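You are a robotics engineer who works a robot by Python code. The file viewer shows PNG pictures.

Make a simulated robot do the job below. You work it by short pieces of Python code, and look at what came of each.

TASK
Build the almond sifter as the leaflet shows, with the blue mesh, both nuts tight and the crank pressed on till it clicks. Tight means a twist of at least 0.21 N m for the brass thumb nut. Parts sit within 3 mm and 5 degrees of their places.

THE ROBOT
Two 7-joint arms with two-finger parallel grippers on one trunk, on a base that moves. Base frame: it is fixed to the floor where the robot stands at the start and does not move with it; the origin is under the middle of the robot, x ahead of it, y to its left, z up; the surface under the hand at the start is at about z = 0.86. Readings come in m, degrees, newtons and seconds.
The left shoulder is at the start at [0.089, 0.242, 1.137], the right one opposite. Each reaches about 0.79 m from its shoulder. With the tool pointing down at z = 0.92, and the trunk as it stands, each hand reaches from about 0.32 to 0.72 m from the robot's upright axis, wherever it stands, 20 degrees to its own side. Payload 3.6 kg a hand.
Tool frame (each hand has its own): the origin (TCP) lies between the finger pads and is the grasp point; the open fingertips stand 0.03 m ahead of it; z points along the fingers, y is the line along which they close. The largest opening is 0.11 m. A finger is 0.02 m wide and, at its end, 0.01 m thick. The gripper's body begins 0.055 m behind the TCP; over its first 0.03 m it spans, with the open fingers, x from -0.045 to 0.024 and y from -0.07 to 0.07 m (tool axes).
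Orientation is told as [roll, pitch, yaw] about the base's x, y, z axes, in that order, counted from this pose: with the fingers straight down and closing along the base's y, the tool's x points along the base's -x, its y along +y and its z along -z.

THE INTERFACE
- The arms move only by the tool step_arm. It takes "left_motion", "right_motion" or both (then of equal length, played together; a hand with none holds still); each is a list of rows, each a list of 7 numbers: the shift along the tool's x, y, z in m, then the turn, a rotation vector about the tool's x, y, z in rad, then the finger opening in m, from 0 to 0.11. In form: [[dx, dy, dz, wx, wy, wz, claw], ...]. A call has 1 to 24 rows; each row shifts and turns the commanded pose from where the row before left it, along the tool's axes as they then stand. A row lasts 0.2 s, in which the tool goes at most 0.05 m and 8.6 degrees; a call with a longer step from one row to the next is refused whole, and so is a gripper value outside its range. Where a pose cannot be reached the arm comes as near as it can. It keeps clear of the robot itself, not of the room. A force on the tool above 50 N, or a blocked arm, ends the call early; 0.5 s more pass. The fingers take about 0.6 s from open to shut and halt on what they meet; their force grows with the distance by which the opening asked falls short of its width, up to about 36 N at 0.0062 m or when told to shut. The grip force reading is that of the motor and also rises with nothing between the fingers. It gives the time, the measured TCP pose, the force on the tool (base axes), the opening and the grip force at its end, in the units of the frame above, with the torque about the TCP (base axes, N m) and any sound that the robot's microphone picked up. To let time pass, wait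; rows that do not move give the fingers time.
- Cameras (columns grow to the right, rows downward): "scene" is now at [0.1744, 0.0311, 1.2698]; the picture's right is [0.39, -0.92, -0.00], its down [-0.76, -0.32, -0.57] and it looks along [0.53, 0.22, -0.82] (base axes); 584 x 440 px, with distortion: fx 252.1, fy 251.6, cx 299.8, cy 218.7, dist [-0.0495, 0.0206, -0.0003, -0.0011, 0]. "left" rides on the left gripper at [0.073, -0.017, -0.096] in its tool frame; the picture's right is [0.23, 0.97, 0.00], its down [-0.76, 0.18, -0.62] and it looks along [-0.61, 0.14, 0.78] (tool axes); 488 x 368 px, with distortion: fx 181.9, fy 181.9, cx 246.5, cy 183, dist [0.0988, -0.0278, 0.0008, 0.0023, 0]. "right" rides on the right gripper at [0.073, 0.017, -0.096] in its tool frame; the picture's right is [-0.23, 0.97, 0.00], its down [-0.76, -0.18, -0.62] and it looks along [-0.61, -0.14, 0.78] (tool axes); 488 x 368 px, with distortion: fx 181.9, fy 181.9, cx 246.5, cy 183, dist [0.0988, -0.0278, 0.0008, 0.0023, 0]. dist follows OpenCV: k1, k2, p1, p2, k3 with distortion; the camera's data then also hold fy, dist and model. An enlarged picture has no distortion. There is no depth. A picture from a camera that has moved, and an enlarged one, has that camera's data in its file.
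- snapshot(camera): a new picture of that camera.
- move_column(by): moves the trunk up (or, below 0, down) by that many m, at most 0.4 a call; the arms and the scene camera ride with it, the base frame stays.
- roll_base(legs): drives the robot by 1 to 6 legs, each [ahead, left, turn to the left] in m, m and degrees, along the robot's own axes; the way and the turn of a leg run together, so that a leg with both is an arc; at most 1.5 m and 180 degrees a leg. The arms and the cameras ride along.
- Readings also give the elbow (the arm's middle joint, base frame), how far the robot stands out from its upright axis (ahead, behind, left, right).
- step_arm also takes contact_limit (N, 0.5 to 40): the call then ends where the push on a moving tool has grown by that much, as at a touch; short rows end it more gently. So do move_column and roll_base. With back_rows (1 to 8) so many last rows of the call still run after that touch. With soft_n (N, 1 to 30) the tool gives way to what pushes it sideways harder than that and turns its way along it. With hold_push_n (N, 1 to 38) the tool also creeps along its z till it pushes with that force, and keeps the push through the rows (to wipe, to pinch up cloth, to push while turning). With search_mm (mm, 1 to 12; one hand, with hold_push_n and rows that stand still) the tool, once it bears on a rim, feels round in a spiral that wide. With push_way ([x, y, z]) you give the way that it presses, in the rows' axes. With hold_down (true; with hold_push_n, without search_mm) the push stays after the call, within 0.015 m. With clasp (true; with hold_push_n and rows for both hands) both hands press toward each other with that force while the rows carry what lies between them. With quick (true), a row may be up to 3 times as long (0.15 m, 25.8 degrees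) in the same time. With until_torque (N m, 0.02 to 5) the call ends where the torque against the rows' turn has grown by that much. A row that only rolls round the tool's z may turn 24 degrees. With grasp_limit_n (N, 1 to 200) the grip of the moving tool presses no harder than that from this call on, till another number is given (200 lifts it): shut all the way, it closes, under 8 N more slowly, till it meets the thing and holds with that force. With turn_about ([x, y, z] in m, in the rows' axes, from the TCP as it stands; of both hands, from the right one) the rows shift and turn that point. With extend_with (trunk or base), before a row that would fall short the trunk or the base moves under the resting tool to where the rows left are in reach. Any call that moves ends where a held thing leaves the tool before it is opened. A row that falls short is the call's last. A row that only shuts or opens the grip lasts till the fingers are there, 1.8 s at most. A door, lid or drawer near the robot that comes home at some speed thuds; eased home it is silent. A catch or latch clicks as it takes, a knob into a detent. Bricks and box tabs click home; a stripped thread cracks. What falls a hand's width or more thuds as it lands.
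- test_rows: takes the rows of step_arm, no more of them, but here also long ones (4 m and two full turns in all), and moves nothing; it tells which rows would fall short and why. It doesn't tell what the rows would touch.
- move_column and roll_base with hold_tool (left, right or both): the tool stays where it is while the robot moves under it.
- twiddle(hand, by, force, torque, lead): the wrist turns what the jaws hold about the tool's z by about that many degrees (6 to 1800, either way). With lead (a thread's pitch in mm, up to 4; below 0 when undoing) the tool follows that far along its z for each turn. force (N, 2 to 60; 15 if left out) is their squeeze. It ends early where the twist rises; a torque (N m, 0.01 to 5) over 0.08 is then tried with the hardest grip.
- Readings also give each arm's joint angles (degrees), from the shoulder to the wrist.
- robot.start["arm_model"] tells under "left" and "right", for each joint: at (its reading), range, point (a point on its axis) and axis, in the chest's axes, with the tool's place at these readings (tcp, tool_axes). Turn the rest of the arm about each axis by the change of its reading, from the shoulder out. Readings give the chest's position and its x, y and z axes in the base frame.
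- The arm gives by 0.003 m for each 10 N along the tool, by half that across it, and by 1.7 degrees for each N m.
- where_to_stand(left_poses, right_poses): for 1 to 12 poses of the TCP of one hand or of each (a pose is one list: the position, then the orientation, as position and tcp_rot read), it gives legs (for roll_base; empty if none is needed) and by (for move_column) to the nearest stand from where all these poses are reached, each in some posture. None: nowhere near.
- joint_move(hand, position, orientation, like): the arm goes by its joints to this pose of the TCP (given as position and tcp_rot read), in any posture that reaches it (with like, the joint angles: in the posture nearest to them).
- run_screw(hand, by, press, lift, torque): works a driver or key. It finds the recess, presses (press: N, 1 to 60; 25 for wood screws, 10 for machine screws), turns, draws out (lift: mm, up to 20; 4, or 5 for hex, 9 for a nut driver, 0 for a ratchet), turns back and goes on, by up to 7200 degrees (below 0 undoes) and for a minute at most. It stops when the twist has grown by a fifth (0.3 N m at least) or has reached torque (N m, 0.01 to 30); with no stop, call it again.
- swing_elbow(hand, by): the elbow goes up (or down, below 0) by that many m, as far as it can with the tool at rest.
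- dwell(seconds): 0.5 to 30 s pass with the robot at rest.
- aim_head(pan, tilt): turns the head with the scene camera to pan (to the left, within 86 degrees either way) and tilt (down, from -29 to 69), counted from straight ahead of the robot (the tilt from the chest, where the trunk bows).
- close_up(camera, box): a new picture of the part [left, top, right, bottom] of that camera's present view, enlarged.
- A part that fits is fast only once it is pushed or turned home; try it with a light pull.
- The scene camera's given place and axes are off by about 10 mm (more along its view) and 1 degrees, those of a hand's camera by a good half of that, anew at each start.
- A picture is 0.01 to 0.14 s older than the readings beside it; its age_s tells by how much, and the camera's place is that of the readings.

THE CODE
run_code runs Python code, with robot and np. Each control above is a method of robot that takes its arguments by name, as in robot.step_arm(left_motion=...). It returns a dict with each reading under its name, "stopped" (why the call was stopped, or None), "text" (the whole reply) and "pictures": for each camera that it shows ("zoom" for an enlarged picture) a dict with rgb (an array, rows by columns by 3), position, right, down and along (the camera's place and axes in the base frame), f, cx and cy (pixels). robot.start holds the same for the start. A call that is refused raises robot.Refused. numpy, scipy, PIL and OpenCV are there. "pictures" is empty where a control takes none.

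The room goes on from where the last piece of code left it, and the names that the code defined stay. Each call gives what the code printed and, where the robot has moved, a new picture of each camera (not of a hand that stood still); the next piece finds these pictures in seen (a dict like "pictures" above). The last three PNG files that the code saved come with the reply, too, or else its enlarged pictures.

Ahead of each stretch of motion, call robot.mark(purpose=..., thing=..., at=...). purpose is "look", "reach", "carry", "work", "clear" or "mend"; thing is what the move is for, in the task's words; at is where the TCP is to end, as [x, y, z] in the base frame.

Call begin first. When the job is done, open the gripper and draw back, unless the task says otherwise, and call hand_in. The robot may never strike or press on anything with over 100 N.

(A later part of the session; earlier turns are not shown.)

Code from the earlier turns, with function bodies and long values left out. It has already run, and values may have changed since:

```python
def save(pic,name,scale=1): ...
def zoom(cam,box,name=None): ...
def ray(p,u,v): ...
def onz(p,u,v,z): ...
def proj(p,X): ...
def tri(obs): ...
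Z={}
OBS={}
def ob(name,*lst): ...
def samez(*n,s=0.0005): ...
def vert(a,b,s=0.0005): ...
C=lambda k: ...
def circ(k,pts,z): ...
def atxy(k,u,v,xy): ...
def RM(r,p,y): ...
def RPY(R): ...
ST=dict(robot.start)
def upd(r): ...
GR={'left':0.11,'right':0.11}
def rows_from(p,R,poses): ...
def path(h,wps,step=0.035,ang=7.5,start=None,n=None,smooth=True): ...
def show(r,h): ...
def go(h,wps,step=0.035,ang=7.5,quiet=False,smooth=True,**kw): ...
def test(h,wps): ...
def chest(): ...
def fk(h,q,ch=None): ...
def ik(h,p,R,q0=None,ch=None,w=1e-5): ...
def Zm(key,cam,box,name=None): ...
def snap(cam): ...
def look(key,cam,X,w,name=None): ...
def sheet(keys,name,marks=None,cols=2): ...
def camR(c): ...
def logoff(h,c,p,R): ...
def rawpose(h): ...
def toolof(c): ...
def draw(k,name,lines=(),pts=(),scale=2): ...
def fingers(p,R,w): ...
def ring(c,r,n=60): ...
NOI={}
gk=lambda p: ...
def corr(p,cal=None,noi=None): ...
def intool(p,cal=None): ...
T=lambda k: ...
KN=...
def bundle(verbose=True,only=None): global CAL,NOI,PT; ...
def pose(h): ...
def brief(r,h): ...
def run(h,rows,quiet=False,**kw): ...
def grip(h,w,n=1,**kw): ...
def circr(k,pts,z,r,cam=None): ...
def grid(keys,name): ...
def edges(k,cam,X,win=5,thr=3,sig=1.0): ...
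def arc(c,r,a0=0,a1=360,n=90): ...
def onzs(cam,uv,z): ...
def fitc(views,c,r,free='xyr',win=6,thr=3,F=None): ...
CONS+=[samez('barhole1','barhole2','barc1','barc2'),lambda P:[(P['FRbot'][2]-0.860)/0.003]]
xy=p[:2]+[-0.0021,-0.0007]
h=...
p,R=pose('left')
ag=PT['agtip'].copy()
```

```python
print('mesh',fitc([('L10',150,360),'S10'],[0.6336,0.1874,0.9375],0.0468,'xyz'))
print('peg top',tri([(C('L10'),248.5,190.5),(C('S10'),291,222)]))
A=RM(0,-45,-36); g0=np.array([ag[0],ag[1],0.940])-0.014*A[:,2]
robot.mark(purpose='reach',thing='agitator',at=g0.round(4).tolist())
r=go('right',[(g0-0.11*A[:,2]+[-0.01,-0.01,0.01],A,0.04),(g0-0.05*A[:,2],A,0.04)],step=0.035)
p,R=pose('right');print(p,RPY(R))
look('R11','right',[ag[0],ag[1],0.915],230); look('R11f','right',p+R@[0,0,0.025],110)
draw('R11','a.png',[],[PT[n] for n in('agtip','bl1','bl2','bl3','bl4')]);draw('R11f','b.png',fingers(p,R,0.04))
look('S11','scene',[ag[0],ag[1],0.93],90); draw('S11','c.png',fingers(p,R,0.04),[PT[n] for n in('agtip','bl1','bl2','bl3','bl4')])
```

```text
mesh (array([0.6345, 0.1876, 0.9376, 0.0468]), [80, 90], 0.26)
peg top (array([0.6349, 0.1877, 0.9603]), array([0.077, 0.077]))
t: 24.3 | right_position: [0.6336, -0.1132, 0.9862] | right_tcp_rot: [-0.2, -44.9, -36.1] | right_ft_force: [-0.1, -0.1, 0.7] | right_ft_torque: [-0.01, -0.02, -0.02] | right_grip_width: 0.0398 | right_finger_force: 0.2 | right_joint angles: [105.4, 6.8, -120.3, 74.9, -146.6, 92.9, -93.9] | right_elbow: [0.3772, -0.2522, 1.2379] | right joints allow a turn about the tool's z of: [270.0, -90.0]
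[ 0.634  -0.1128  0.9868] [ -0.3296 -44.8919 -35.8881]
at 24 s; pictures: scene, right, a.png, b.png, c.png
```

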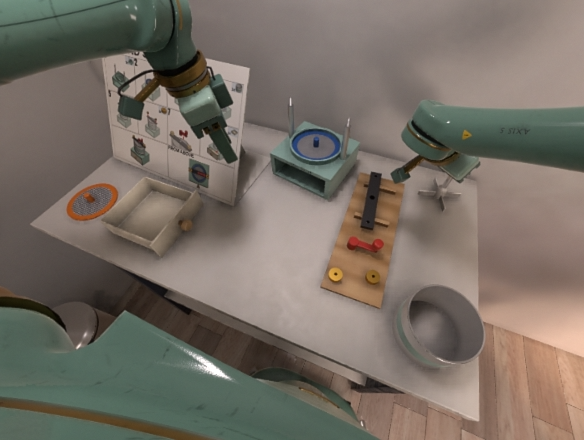

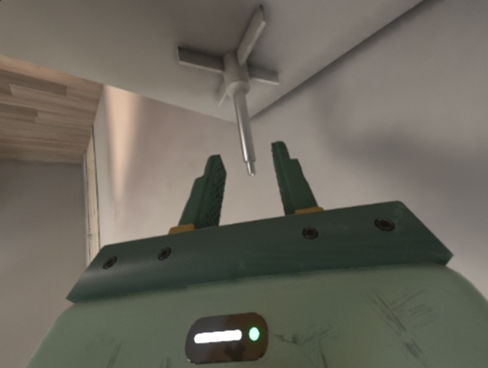

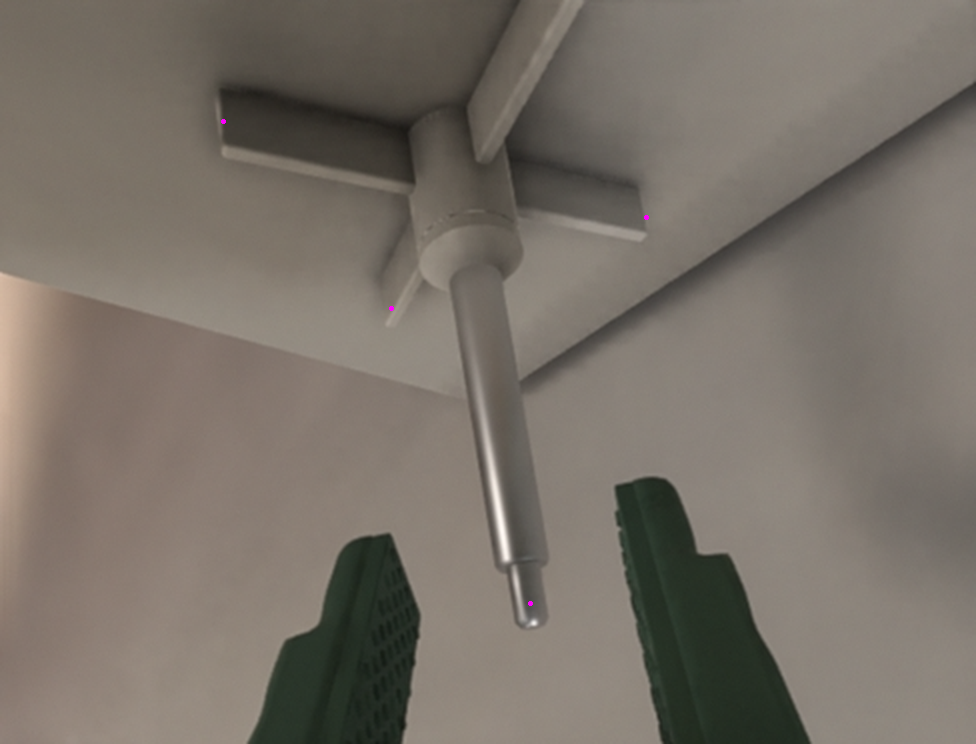

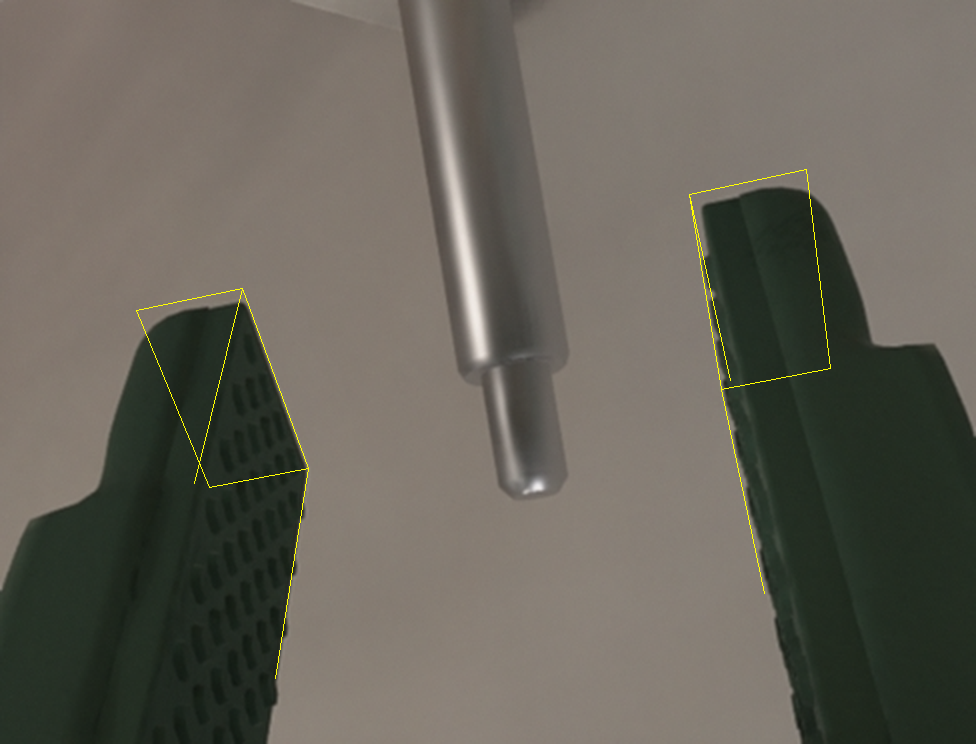

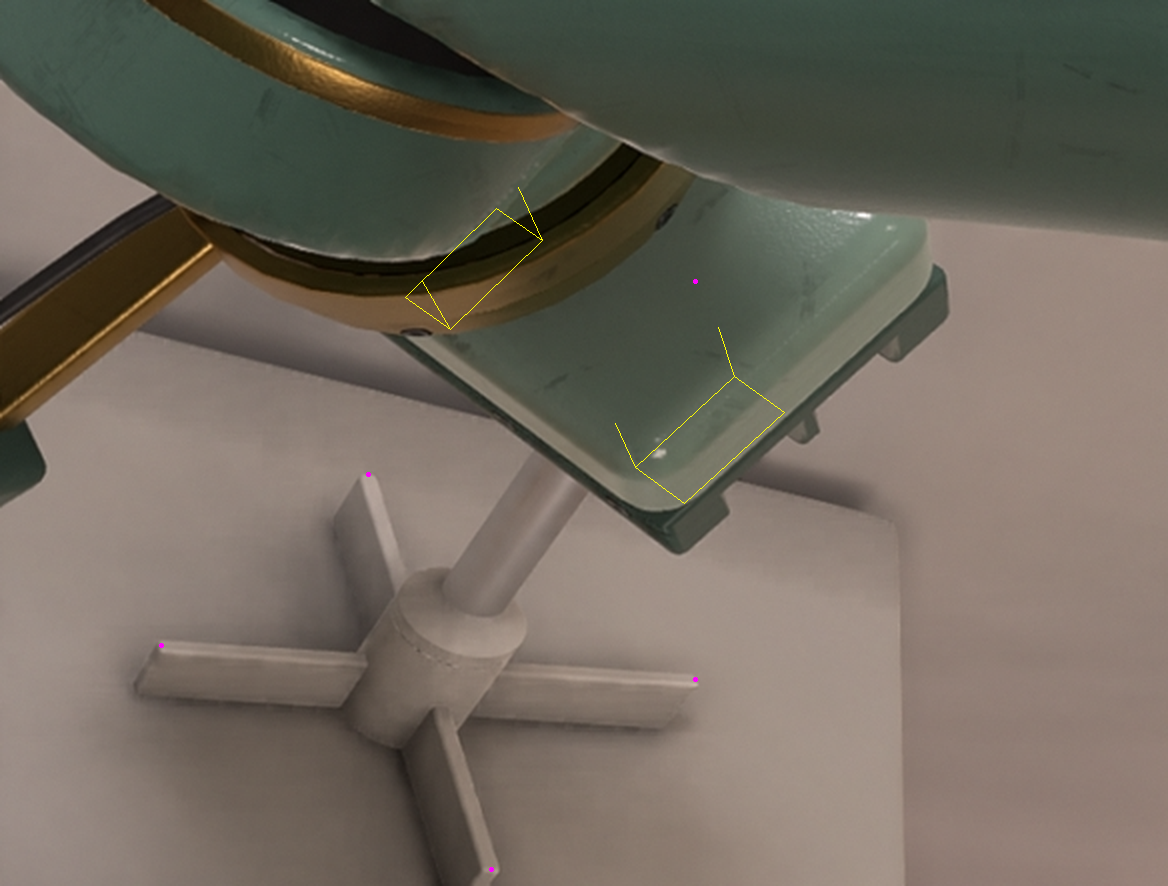

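```python
def ob2(n,k,u,v): ob(n,(k,(u+.5)/2-.5,(v+.5)/2-.5))
for n,u,v in (('bl4',223,153),('bl2',646,236),('bl3',390,325)): ob2(n,'R11',u,v)
ob2('agtip','R11f',535,494)
for n,u,v in (('bl1',161,645),('bl2',368,476),('bl3',696,682),('bl4',492,875)): ob2(n,'S11',u,v)
Z['S_agtip']['cam']='scene';Z['S_nuts']['cam']='scene';Z['S_crank']['cam']='scene'
del OBS['agtip']['S_ag']; ob('agtip',('S_agtip',348,106)); ob('agtip',('R_ag',265.5,339),('L_ag',91,345))
ob('agsh',('S_agtip',298,178)); ob2('agsh','R11f',514,367); CONS.append(vert('agtip','agsh'))
KN+=[('R11f',351.2,102.2,np.array([.01,.0204,.03]),0.0005,True),('R11f',121.2,150.7,np.array([.01,-.0204,.03]),0.0005,True),('R11f',153.7,236.7,np.array([-.01,-.0204,.03]),0.0005,True)]
ob2('FRtop','L8',34,368);ob2('BLtop','L8',959,287)
for n,u,v in (('FLtop',13,623),('BLtop',435,230),('BRtop',1113,489),('postLsh',264,32),('postRsh',964,285),('postRtip',982,182)): ob2(n,'S8',u,v)
ob('peg',('L10',248.5,190.5),('S10',291,222))
bundle(only=['agtip','agsh','bl1','bl2','bl3','bl4','peg','postLsh','postRsh','FRbot'])
```

```text
cost 70.01982144839954
scene [ 0.05 -0.19 -0.04] [ 6.2 -5.6 -2.9] +- [0.12 0.11 0.11] [1.2 1.2 1.2]
left [0.2  0.19 0.13] [-4.9 -1.5  5.4] +- [0.12 0.11 0.11] [0.5 0.5 1. ]
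right [ 0.46 -0.15 -0.09] [-0.6  0.4 -3.6] +- [0.15 0.14 0.12] [0.5 0.5 1. ]
hub [0.436  0.0258 0.8877] +- [0.6 0.6 1.1] {'L_board': [-2.4, 1.6]}
FRbot [0.541  0.1178 0.8609] +- [0.7 0.6 1.2] {}
postRsh [0.6206 0.1142 1.0235] +- [0.9 0.6 1. ] {}
agtip [ 0.6695 -0.1392  0.9729] +- [1.  0.8 1.1] {'S_agtip': [2.3, -0.9]}
bl1 [ 0.6541 -0.0892  0.8707] +- [1.  0.8 1.3] {}
bl2 [ 0.7202 -0.1231  0.8706] +- [1.2 0.9 1.4] {}
bl3 [ 0.6856 -0.1894  0.8708] +- [1.1 1.  1.3] {}
bl4 [ 0.6195 -0.1555  0.8708] +- [0.9 0.8 1.3] {'L_ag': [-0.9, -2.8]}
drknob [0.3351 0.3716 0.8871] +- [0.9 1.7 2.2] {'S_drawer': [2.3, 0.5]}
postLsh [0.6472 0.2599 1.0235] +- [1.2 0.7 1. ] {}
agsh [ 0.6696 -0.1392  0.959 ] +- [1.  0.8 1.2] {}
peg [0.6351 0.1875 0.9604] +- [1.9 0.9 1.6] {}
[[-0.3, -0.3], [-0.4, 0.6], [0.3, -0.0], [-0.6, 0.8], [-0.4, 0.1], [0.3, -0.1], [0.3, 0.5]]
at 24 s; pictures: none, as the robot has not moved
```

```python
for g,n in NOI.items(): print(g[0],np.array(g[1:]),np.degrees(n[:3]).round(2),(n[3:]*1000).round(1))
ag=(PT['agtip']+PT['agsh'])/2
def agmodel(b):
    b=np.array(b,float)
    return [ring(b,0.0115),ring(b+[0,0,0.029],0.0115),ring(b+[0,0,0.029],0.006),ring(b+[0,0,0.0995],0.006),ring(b+[0,0,0.1125],0.004)]
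draw('R11','a.png',agmodel([ag[0],ag[1],0.8595]),[PT[n] for n in('agtip','bl1','bl2','bl3','bl4')])
draw('S11','b.png',agmodel([ag[0],ag[1],0.8595]),[PT[n] for n in('agtip','bl1','bl2','bl3','bl4')])
```

```text
left [0.2517 0.2358 1.0448] [-0.01  0.01  0.  ] [-0.3  0.9  1. ]
left [0.347  0.1457 1.2397] [ 0.03 -0.02 -0.02] [-0.3 -0.4  0.5]
left [0.3538 0.3439 1.1523] [-0.  0.  0.] [0.  0.  0.1]
left [0.5186 0.2603 1.1002] [-0.01  0.    0.04] [-0.2 -0.5 -1.3]
left [0.596  0.2517 1.0872] [ 0.02  0.04 -0.02] [ 0.6  0.9 -0.7]
right [ 0.3516 -0.1361  1.2995] [-0.   -0.01 -0.04] [ 0.2 -0.3  0. ]
right [ 0.5482 -0.0281  1.004 ] [ 0.04 -0.02  0.06] [-0.7  0.6 -2.7]
scene [0.1438 0.0311 1.3422] [-0. -0. -0.] [-0.  0. -0.]
scene [0.1442 0.0313 1.3416] [ 0.01  0.   -0.01] [0.1 0.  0.1]
scene [0.1452 0.0311 1.3386] [0.01 0.   0.  ] [ 0.1 -0.   0. ]
scene [0.1453 0.0312 1.3386] [-0.01 -0.    0.  ] [-0.1  0.  -0.1]
scene [0.1455 0.0311 1.3386] [-0. -0.  0.] [-0.1 -0.  -0.1]
scene [0.1744 0.0311 1.2698] [-0.  0. -0.] [-0.1 -0.   0.2]
at 24 s; pictures: a.png, b.png
```

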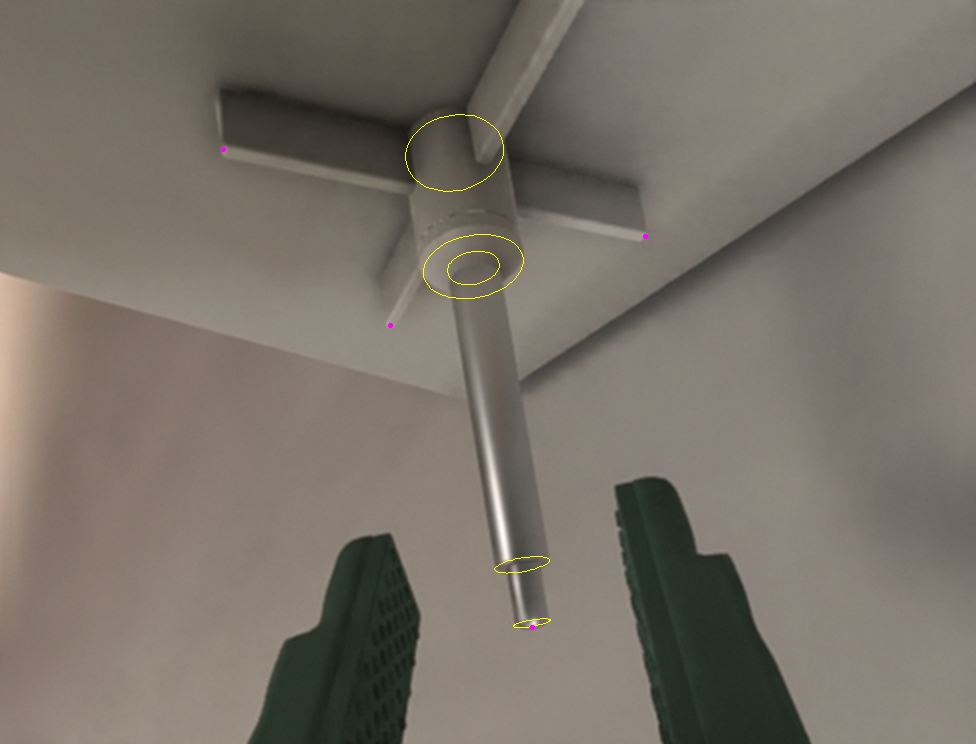

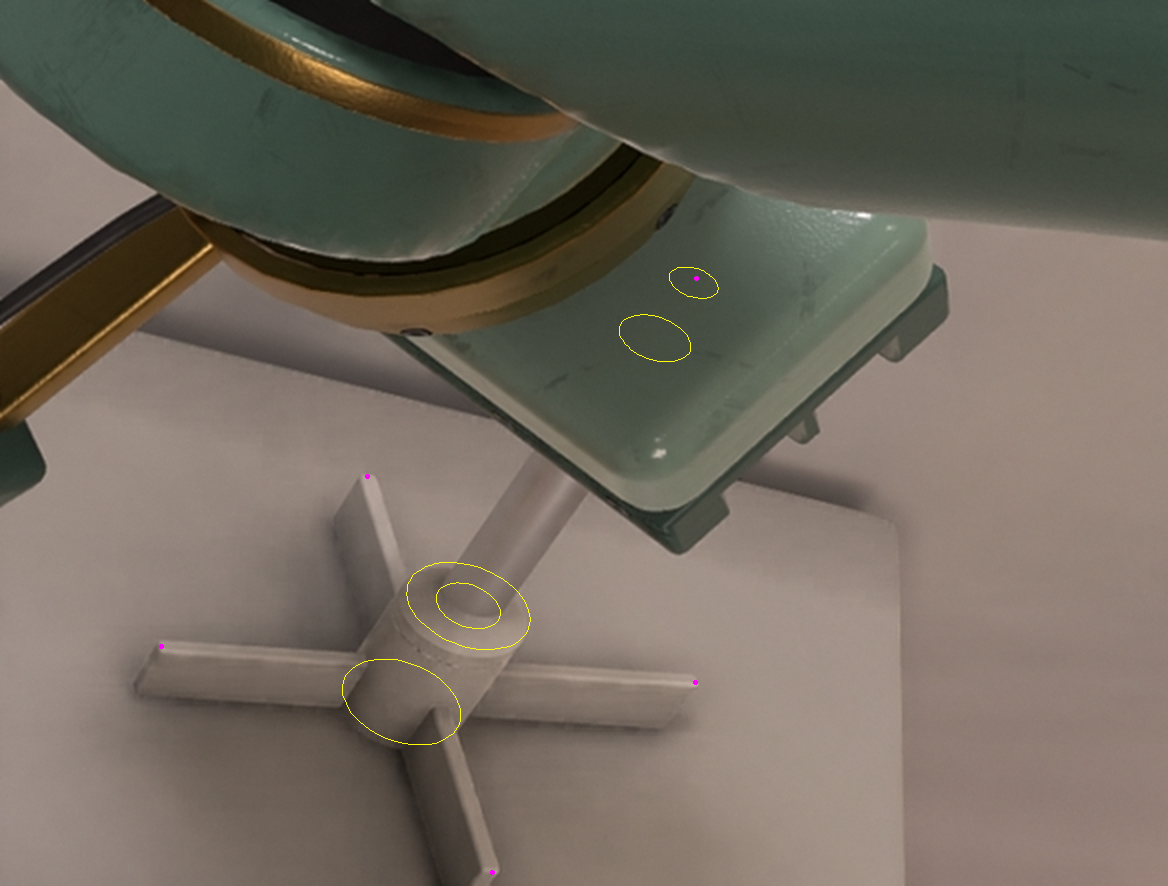

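```python
def vis_pose(k):
    c,t=C(k),T(k); R=camR(c)@camR(t).T; return c['position']-R@t['position'],R
pv,Rv=vis_pose('R11'); p,R=pose('right'); print(pv-p)
g0=np.array([ag[0],ag[1],0.9425])-0.014*A[:,2]
r=go('right',[(g0+(p-pv),A,0.03)],step=0.018)
p,R=pose('right');print(p,RPY(R))
look('R12','right',[ag[0],ag[1],0.915],290)
draw('R12','a.png',agmodel([ag[0],ag[1],0.8595])+fingers(p,R,0.03),[PT[n] for n in('agtip','bl1','bl2','bl3','bl4')])
```

```text
[-0.0003  0.001  -0.0022]
t: 25.6 | right_position: [0.6626, -0.1339, 0.9542] | right_tcp_rot: [0.1, -45.1, -36.3] | right_ft_force: [0.3, -0.5, 0.1] | right_ft_torque: [-0.02, 0.01, 0.03] | right_grip_width: 0.0291 | right_finger_force: 0.0 | right_joint angles: [100.0, 6.6, -120.4, 65.9, -147.0, 86.1, -95.3] | right_elbow: [0.3802, -0.2519, 1.2099] | right joints allow a turn about the tool's z of: [270.0, -90.0]
[ 0.6623 -0.133   0.9548] [  0.1051 -45.0074 -36.1924]
at 26 s; pictures: scene, right, a.png
```

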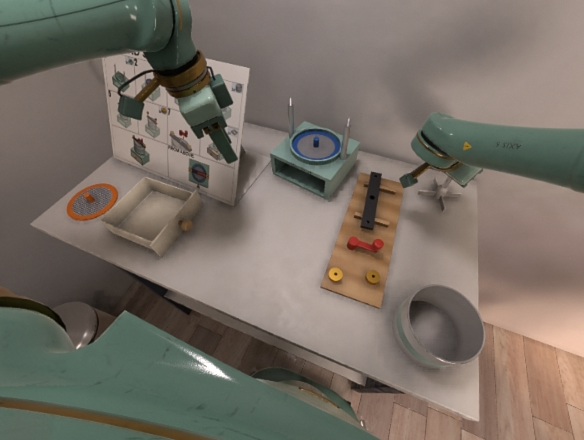

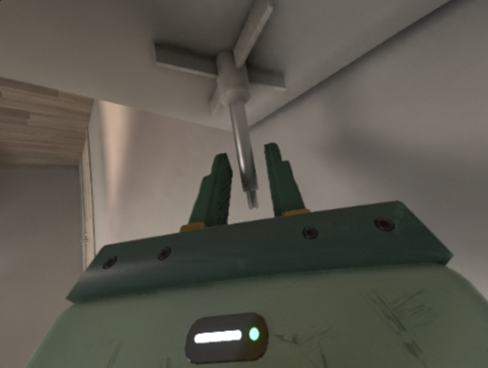

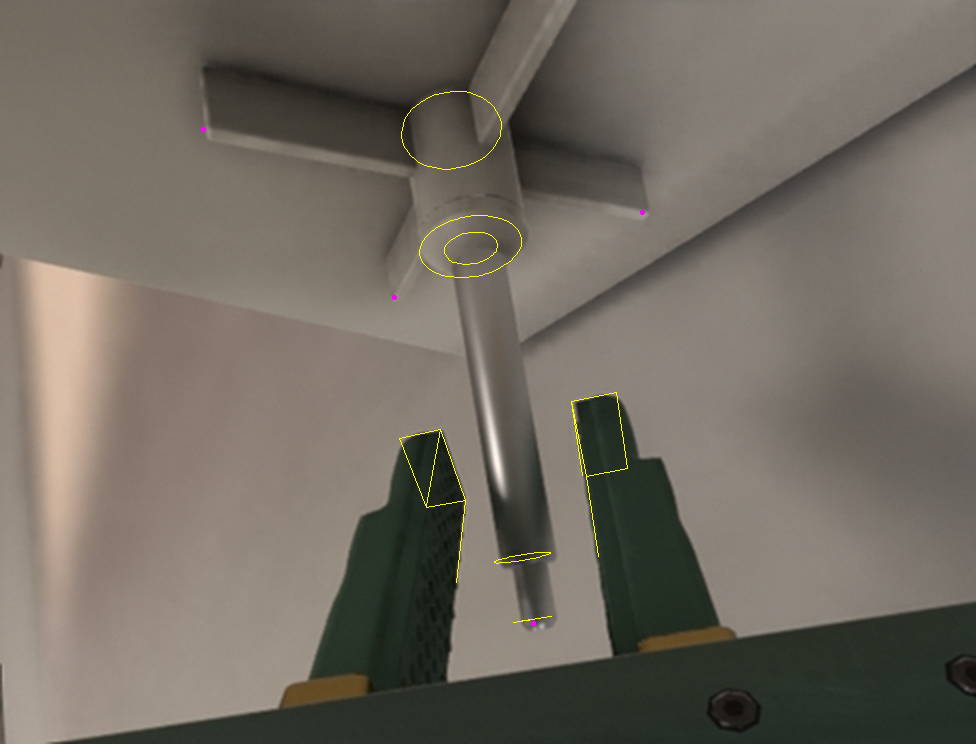

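```python
for n,u,v in (('bl4',207,136),('bl2',647,216),('bl3',397,297)): ob2(n,'R12',u,v)
r=grip('right',0.0,grasp_limit_n=200)
p,R=pose('right')
look('R13','right',[ag[0],ag[1],0.915],290)
agT=R.T@(np.array([ag[0],ag[1],0.860])-p); agT[1]=0; print(agT)
B=RM(0,-45,26); peg=np.array([0.6344,0.1875,0.9604])
tgt=np.array([peg[0],peg[1],0.967])-B@agT
assert 0.008<r['right_grip_width']<0.0135
robot.mark(purpose='carry',thing='agitator',at=(tgt-[0,0,0.029]).round(4).tolist())
r=go('right',[(p+[-0.002,0.003,0.05],None,None),([0.635,-0.02,1.158],RM(0,-45,-5),None),([tgt[0]-0.004,tgt[1],1.165],B,None),(tgt+[0,0,0.05],B,None),(tgt,B,None)],step=0.028)
p,R=pose('right');print(p,RPY(R),p+R@agT)
b=p+R@agT
look('R14','right',b+[0,0,0.0],150);look('L14','left',peg,82);look('S14','scene',peg+[0,0,0.02],90)
pegm=[ring(peg-[0,0,0.001],0.007),ring([peg[0],peg[1],0.9376],0.007)]
for k,n in (('R14','a'),('L14','b'),('S14','c')): draw(k,n+'.png',agmodel(b)+pegm)
```

```text
t: 26.2 | right_position: [0.6622, -0.134, 0.9543] | right_tcp_rot: [0.3, -45.0, -36.3] | right_ft_force: [-0.3, 0.1, -0.3] | right_mean force: [-0.38, -0.06, 0.0] | right_ft_torque: [-0.01, 0.01, -0.05] | right_grip_width: 0.0109 | right_finger_force: 36.4 | right_joint angles: [100.1, 6.7, -120.4, 66.0, -147.0, 86.2, -95.3] | right_elbow: [0.3802, -0.2519, 1.2099] | right joints allow a turn about the tool's z of: [270.0, -90.0]
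[0.0602 0.     0.074 ]
t: 30.9 | right_position: [0.6247, 0.1816, 1.0602] | right_tcp_rot: [-0.3, -45.3, 26.4] | right_ft_force: [0.3, 0.7, 0.1] | right_ft_torque: [0.0, -0.01, 0.0] | right_grip_width: 0.0109 | right_finger_force: 35.7 | right_joint angles: [101.5, -16.3, -101.8, 50.0, -129.8, 59.1, -141.8] | right_elbow: [0.3545, -0.1264, 1.2251] | right joints allow a turn about the tool's z of: [330.0, -30.0]
[0.6247 0.1817 1.0606] [ -0.3781 -45.3021  26.4873] [0.6341 0.1859 0.9658]
at 31 s; pictures: scene, right, a.png, b.png, c.png
```

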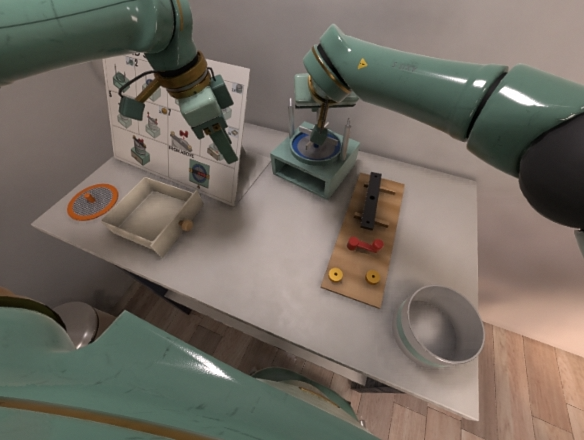

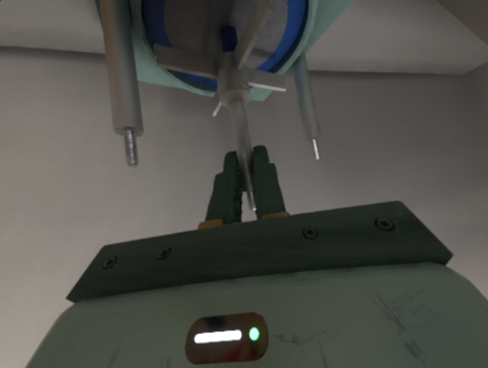

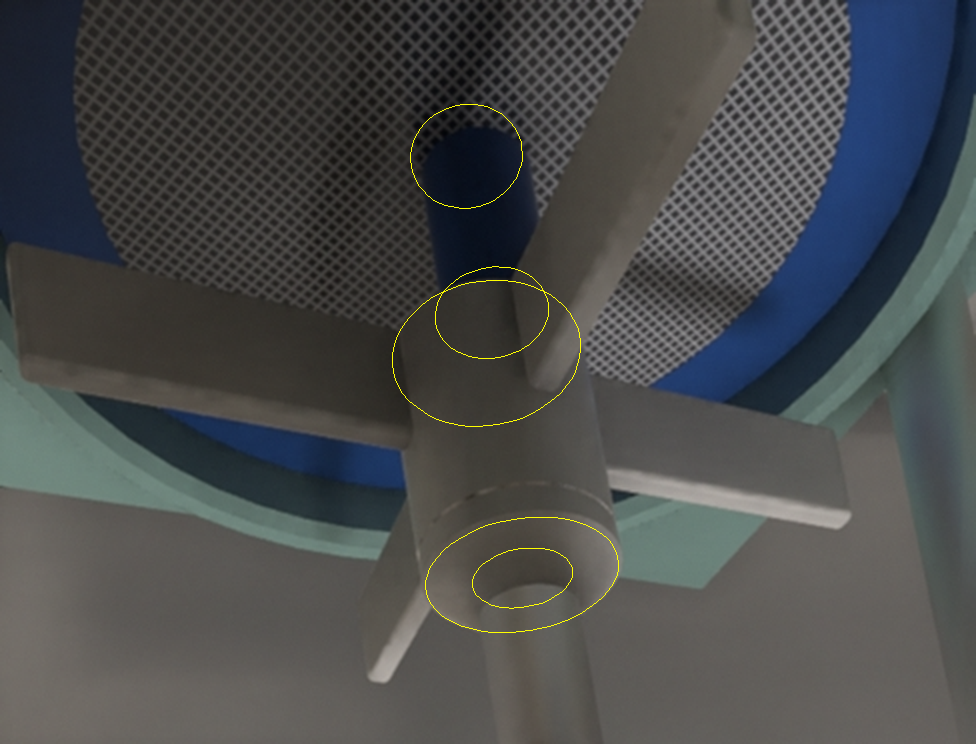

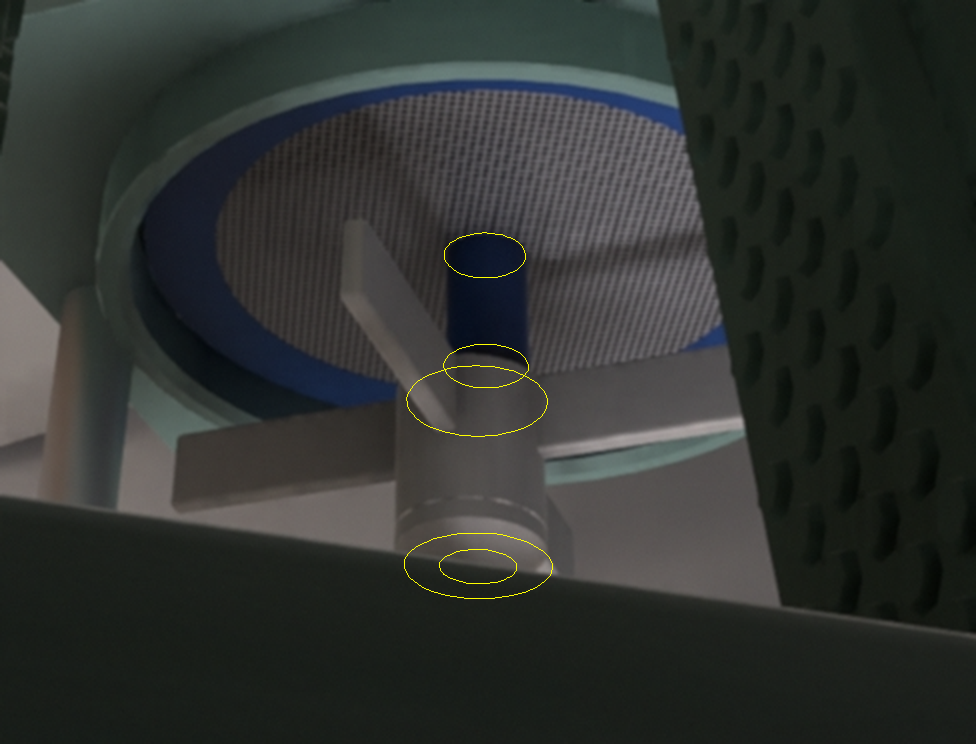

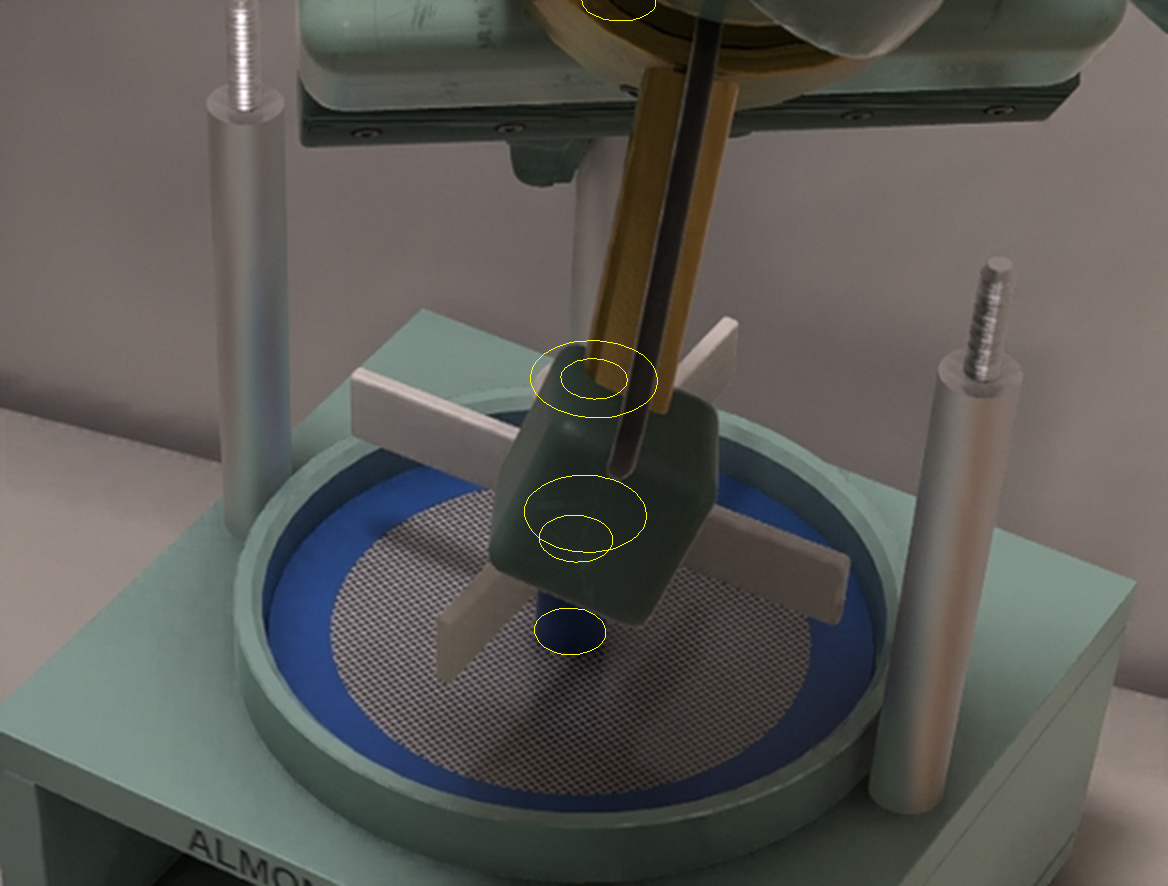

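```python
h2=lambda u,v:((u+.5)/2-.5,(v+.5)/2-.5)
def lat(k,a,b,X):
    """signed distance (to camera's left) of the vertical axis between silhouette points a,b from X; and that direction"""
    o,d1=ray(C(k),*h2(*a));_,d2=ray(C(k),*h2(*b)); d1=d1[:2]/np.linalg.norm(d1[:2]);d2=d2[:2]/np.linalg.norm(d2[:2]); d=d1+d2;d/=np.linalg.norm(d)
    n=np.array([-d[1],d[0]]); return -np.dot(np.array(X[:2])-o[:2],n),n,np.linalg.norm(d1-d2)*np.linalg.norm(np.array(X[:2])-o[:2])
rowsA=[];rb=[]
for k,pg,hb in (('L14',((447,300),(528,300)),((396,490),(547,490))),('R14',((427,210),(537,205)),((410,500),(608,475)))):
    a=lat(k,*pg,peg);c=lat(k,*hb,peg);print(k,a,c);rowsA.append(a[1]);rb.append(c[0]-a[0])
print('hub-peg',np.linalg.solve(rowsA,rb))
for z in (0.973,0.975,0.977):
    Q=np.array([onz(C('S14'),*h2(*uv),z) for uv in ((358,372),(728,321),(844,562),(441,617))]);print(z,Q.mean(0),np.degrees(np.arctan2(*(Q[1]-Q[3])[1::-1])))
print(tri([(C('S14'),*h2(844,562)),(C('L14'),*h2(177,507))]),tri([(C('S14'),*h2(441,617)),(C('L14'),*h2(351,293))]))
print(fitc([('S14',60,300)],[0.6345,0.1876,0.9376],0.0468,'xy'))
```

```text
L14 (np.float64(0.0003549766555245216), array([0.471 , 0.8822]), np.float64(0.013702258628876788)) (np.float64(-0.002534763408015975), array([0.479 , 0.8778]), np.float64(0.023983287086588284))
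R14 (np.float64(0.0008687090569085156), array([-0.3357,  0.942 ]), np.float64(0.013563526338858566)) (np.float64(-0.0013486374664145992), array([-0.3202,  0.9474]), np.float64(0.02390888022148982))
hub-peg [-0.001  -0.0027]
0.973 [0.6393 0.1868 0.973 ] -10.081843525031632
0.975 [0.6367 0.186  0.975 ] -10.081843525031626
0.977 [0.6341 0.1851 0.977 ] -10.081843525031635
(array([0.6251, 0.1333, 0.9766]), array([0.1045, 0.1045])) (array([0.5813, 0.1943, 0.9774]), array([0.5542, 0.5542]))
(array([0.6343, 0.1876, 0.9376, 0.0468]), [89], 0.14)
at 31 s; pictures: none, as the robot has not moved
```

```python
p,R=pose('right'); b=p+R@agT+[0.0009,0.0026,-0.0015]; B=RM(0.1,-45.0,26.1)
r=go('right',[(b-B@agT,B,None)],step=0.002)
p,R=pose('right');b=p+R@agT;print(p,RPY(R),b)
look('R15','right',b+[0,0,0.0],150);look('L15','left',peg,82)
for k,n in (('R15','a'),('L15','b')): draw(k,n+'.png')
```

```text
t: 31.6 | right_position: [0.6259, 0.1834, 1.059] | right_tcp_rot: [0.4, -45.2, 25.9] | right_ft_force: [0.4, -0.7, -0.9] | right_ft_torque: [0.01, 0.03, 0.01] | right_grip_width: 0.0109 | right_finger_force: 36.3 | right_joint angles: [101.1, -17.0, -101.4, 48.4, -129.1, 58.7, -142.7] | right_elbow: [0.355, -0.1239, 1.2246] | right joints allow a turn about the tool's z of: [330.0, -30.0]
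[0.6261 0.1841 1.06  ] [  0.3985 -45.1585  25.9902] [0.6349 0.1889 0.9652]
at 32 s; pictures: scene, right, a.png, b.png
```

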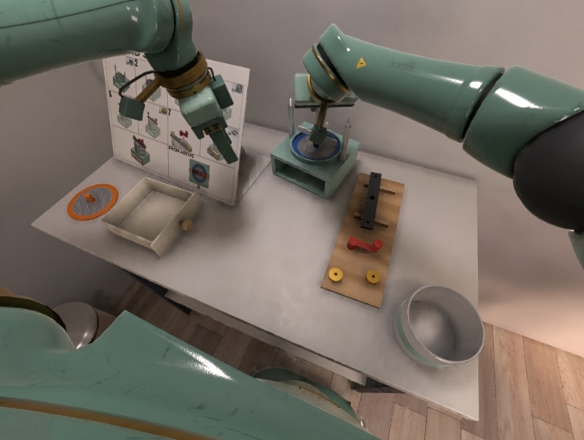

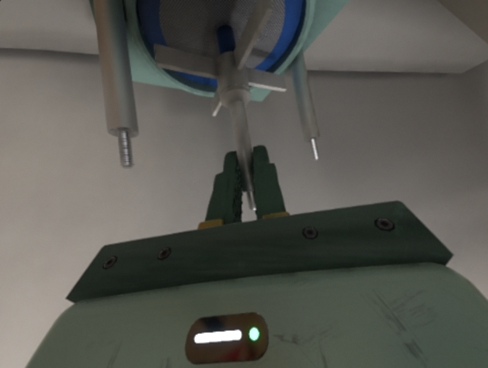

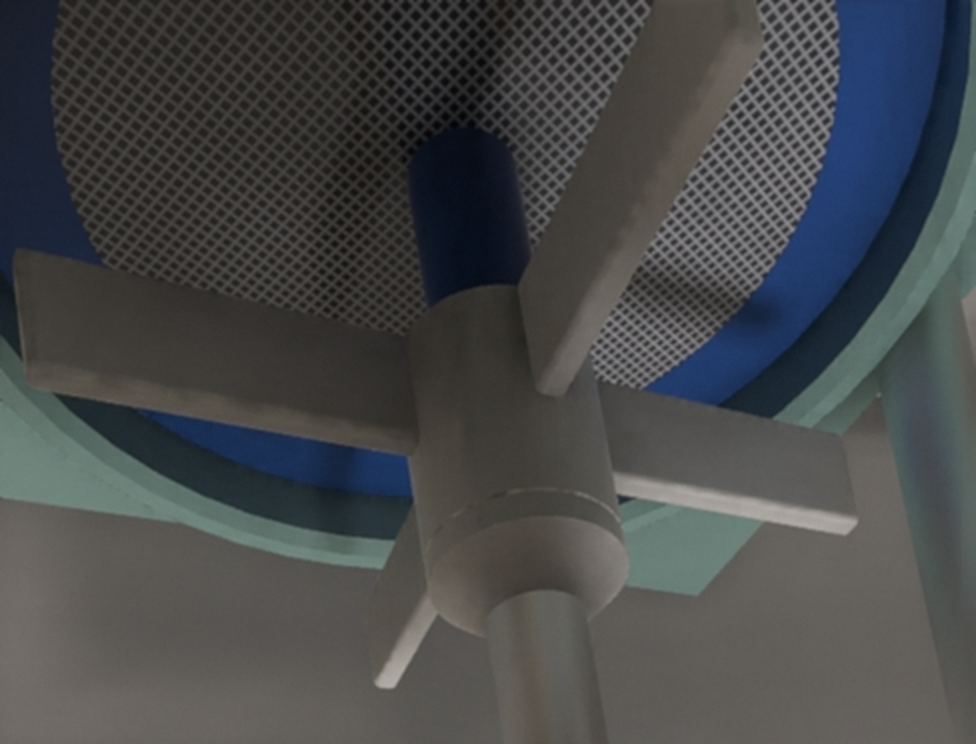

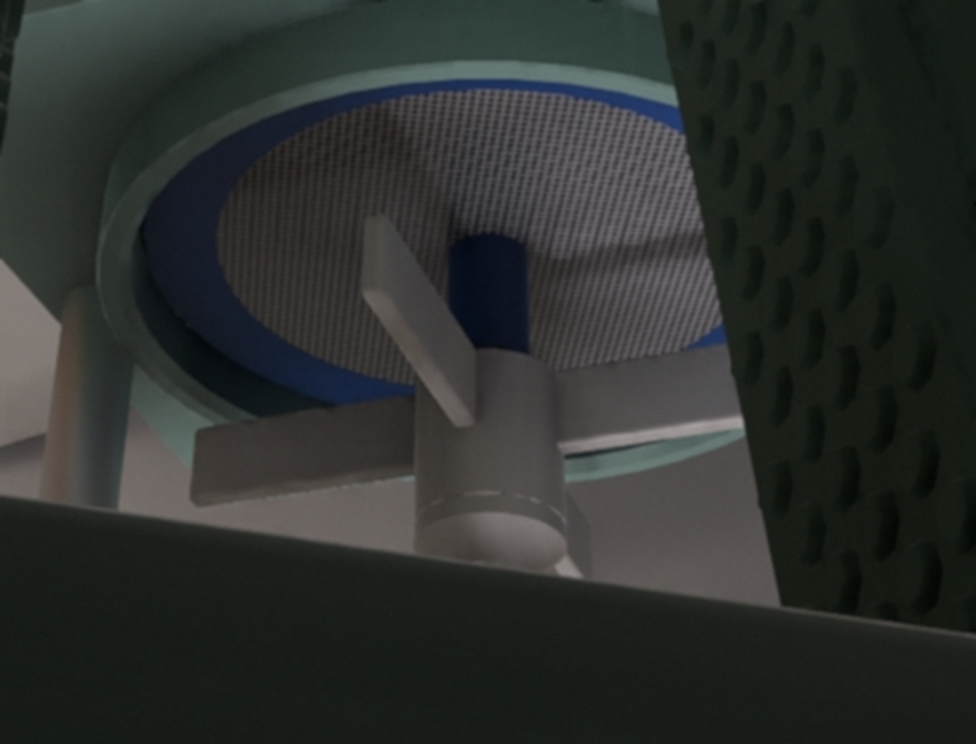

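```python
rowsA=[];rb=[]
for k,pg,hb in (('L15',((448,300),(529,300)),((415,490),(565,490))),('R15',((412,210),(522,205)),((415,500),(613,475)))):
    a=lat(k,*pg,peg);c=lat(k,*hb,peg);rowsA.append(a[1]);rb.append(c[0]-a[0])
e=np.linalg.solve(rowsA,rb);print('hub-peg',e)
def shift(h,d,n=1,g=None,**kw):
    p,R=pose(h); v=R.T@np.array(d,float)/n
    return run(h,[[*map(float,v),0,0,0,GR[h] if g is None else g]]*n,**kw)
if np.linalg.norm(e)<0.0009:
    r=shift('right',[0,0,-0.029],8,contact_limit=5)
p,R=pose('right');b=p+R@agT;print(p,RPY(R),b)
look('R16','right',b+[0,0,0.0],150,'a.png');look('L16','left',peg,82,'b.png');look('S16','scene',peg,90,'c.png')
```

```text
hub-peg [ 0.     -0.0001]
t: 33.9 | right_position: [0.6244, 0.1848, 1.0352] | right_tcp_rot: [0.4, -45.2, 25.9] | right_ft_force: [0.4, -0.4, -0.8] | right_ft_torque: [-0.04, -0.01, -0.02] | right_grip_width: 0.0109 | right_finger_force: 35.9 | right_joint angles: [98.5, -17.6, -102.9, 47.7, -130.7, 56.6, -140.6] | right_elbow: [0.3563, -0.1209, 1.2111] | right joints allow a turn about the tool's z of: [330.0, -30.0] | stopped in row 8 (right hand): the force on the tool changed by as much as was asked; the commanded pose now lies on the row's line, as far along as the tool got
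[0.6257 0.1851 1.0357] [  0.3187 -45.1796  26.0424] [0.6345 0.1899 0.9409]
at 34 s; pictures: scene, right, a.png, b.png, c.png
```

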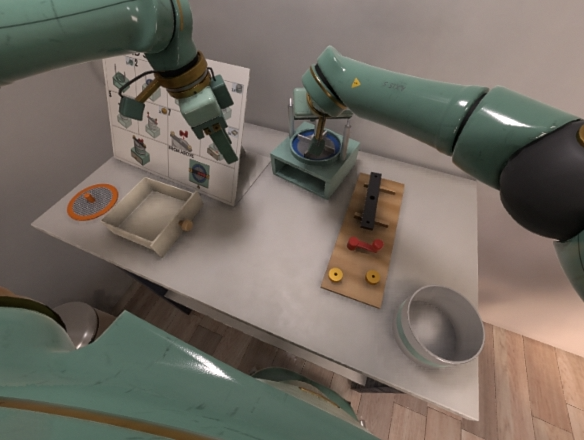

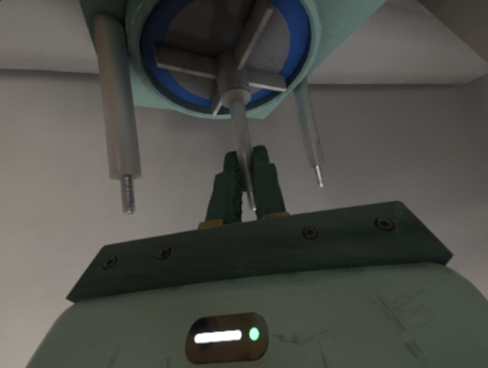

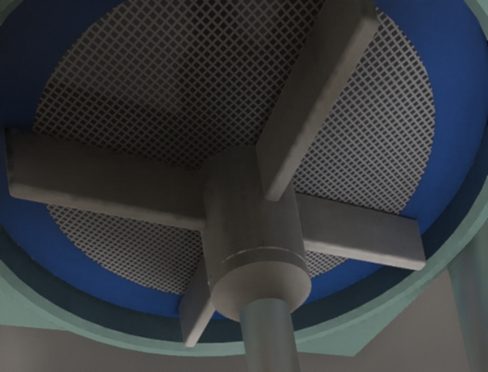

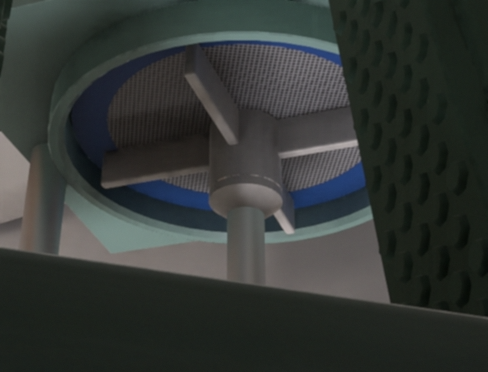

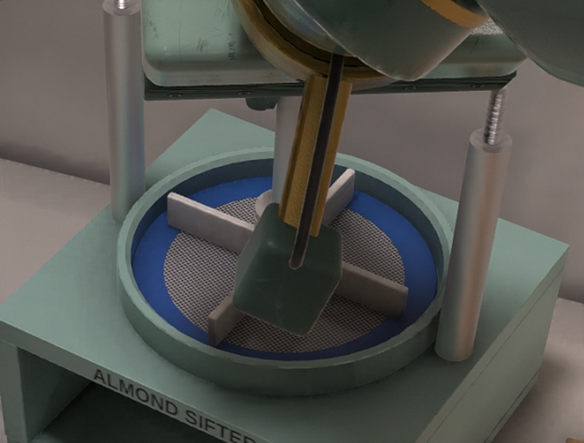

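```python
def camat(h,p,R):
    c=intool(dict(robot.start['pictures'][h],cam=h)); q=dict(c); q['position']=p+R@c['position']
    for k in('right','down','along'): q[k]=R@c[k]
    return q
for pk,RR in (([0.55,-0.20,1.13],RM(0,-45,32)),([0.56,-0.22,1.12],RM(0,-50,34)),([0.55,-0.20,1.13],RM(0,-40,30))):
    pk=np.array(pk);print(proj(camat('right',pk,RR),[PT['postLtip'],PT['postRtip'],[.634,.187,1.09],[.634,.187,.94]]).round(0).tolist(),ik('right',pk,RR))
    test('right',[([0.57,0.157,1.11],B),(pk,RR)])
dr=fitc([('S_drum',0,360),('R_drum',-90,90)],[0.322,-0.149,0.934],0.060,'xyzr',win=6);print(dr)
di=fitc([('S_drum',0,360),('R_drum',-90,90)],dr[0][:3],0.057,'xyzr',win=4);print(di)
draw('S_drum','a.png',[ring(dr[0][:3],dr[0][3]),ring(di[0][:3],di[0][3]),ring([*di[0][:2],0.860],di[0][3])])
draw('R_drum','b.png',[ring(dr[0][:3],dr[0][3]),ring(di[0][:3],di[0][3]),ring([*di[0][:2],0.860],di[0][3])])
```

```text
[[423.0, 130.0], [393.0, 123.0], [416.0, 150.0], [396.0, 77.0]] (array([ 113.4247,   57.9962,  -99.5633,  113.9799, -117.5219,   58.293 , -164.444 ]), np.float64(3.089554238033241e-06))
every row is in reach
[[424.0, 121.0], [400.0, 116.0], [418.0, 142.0], [403.0, 67.0]] (array([ 109.2647,   62.1646,  -98.6251,  112.9622, -115.6451,   49.3823, -168.2727]), np.float64(3.432910599179284e-06))
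every row is in reach
[[436.0, 140.0], [402.0, 132.0], [429.0, 160.0], [403.0, 88.0]] (array([ 115.6209,   55.2603, -100.624 ,  111.7212, -115.9077,   64.4056, -165.7259]), np.float64(2.99163715309438e-06))
every row is in reach
(array([ 0.3209, -0.1486,  0.9332,  0.0601]), [41, 90], 0.07)
(array([ 0.321 , -0.1486,  0.9338,  0.0574]), [41, 90], 0.07)
at 34 s; pictures: scene, a.png, b.png
```

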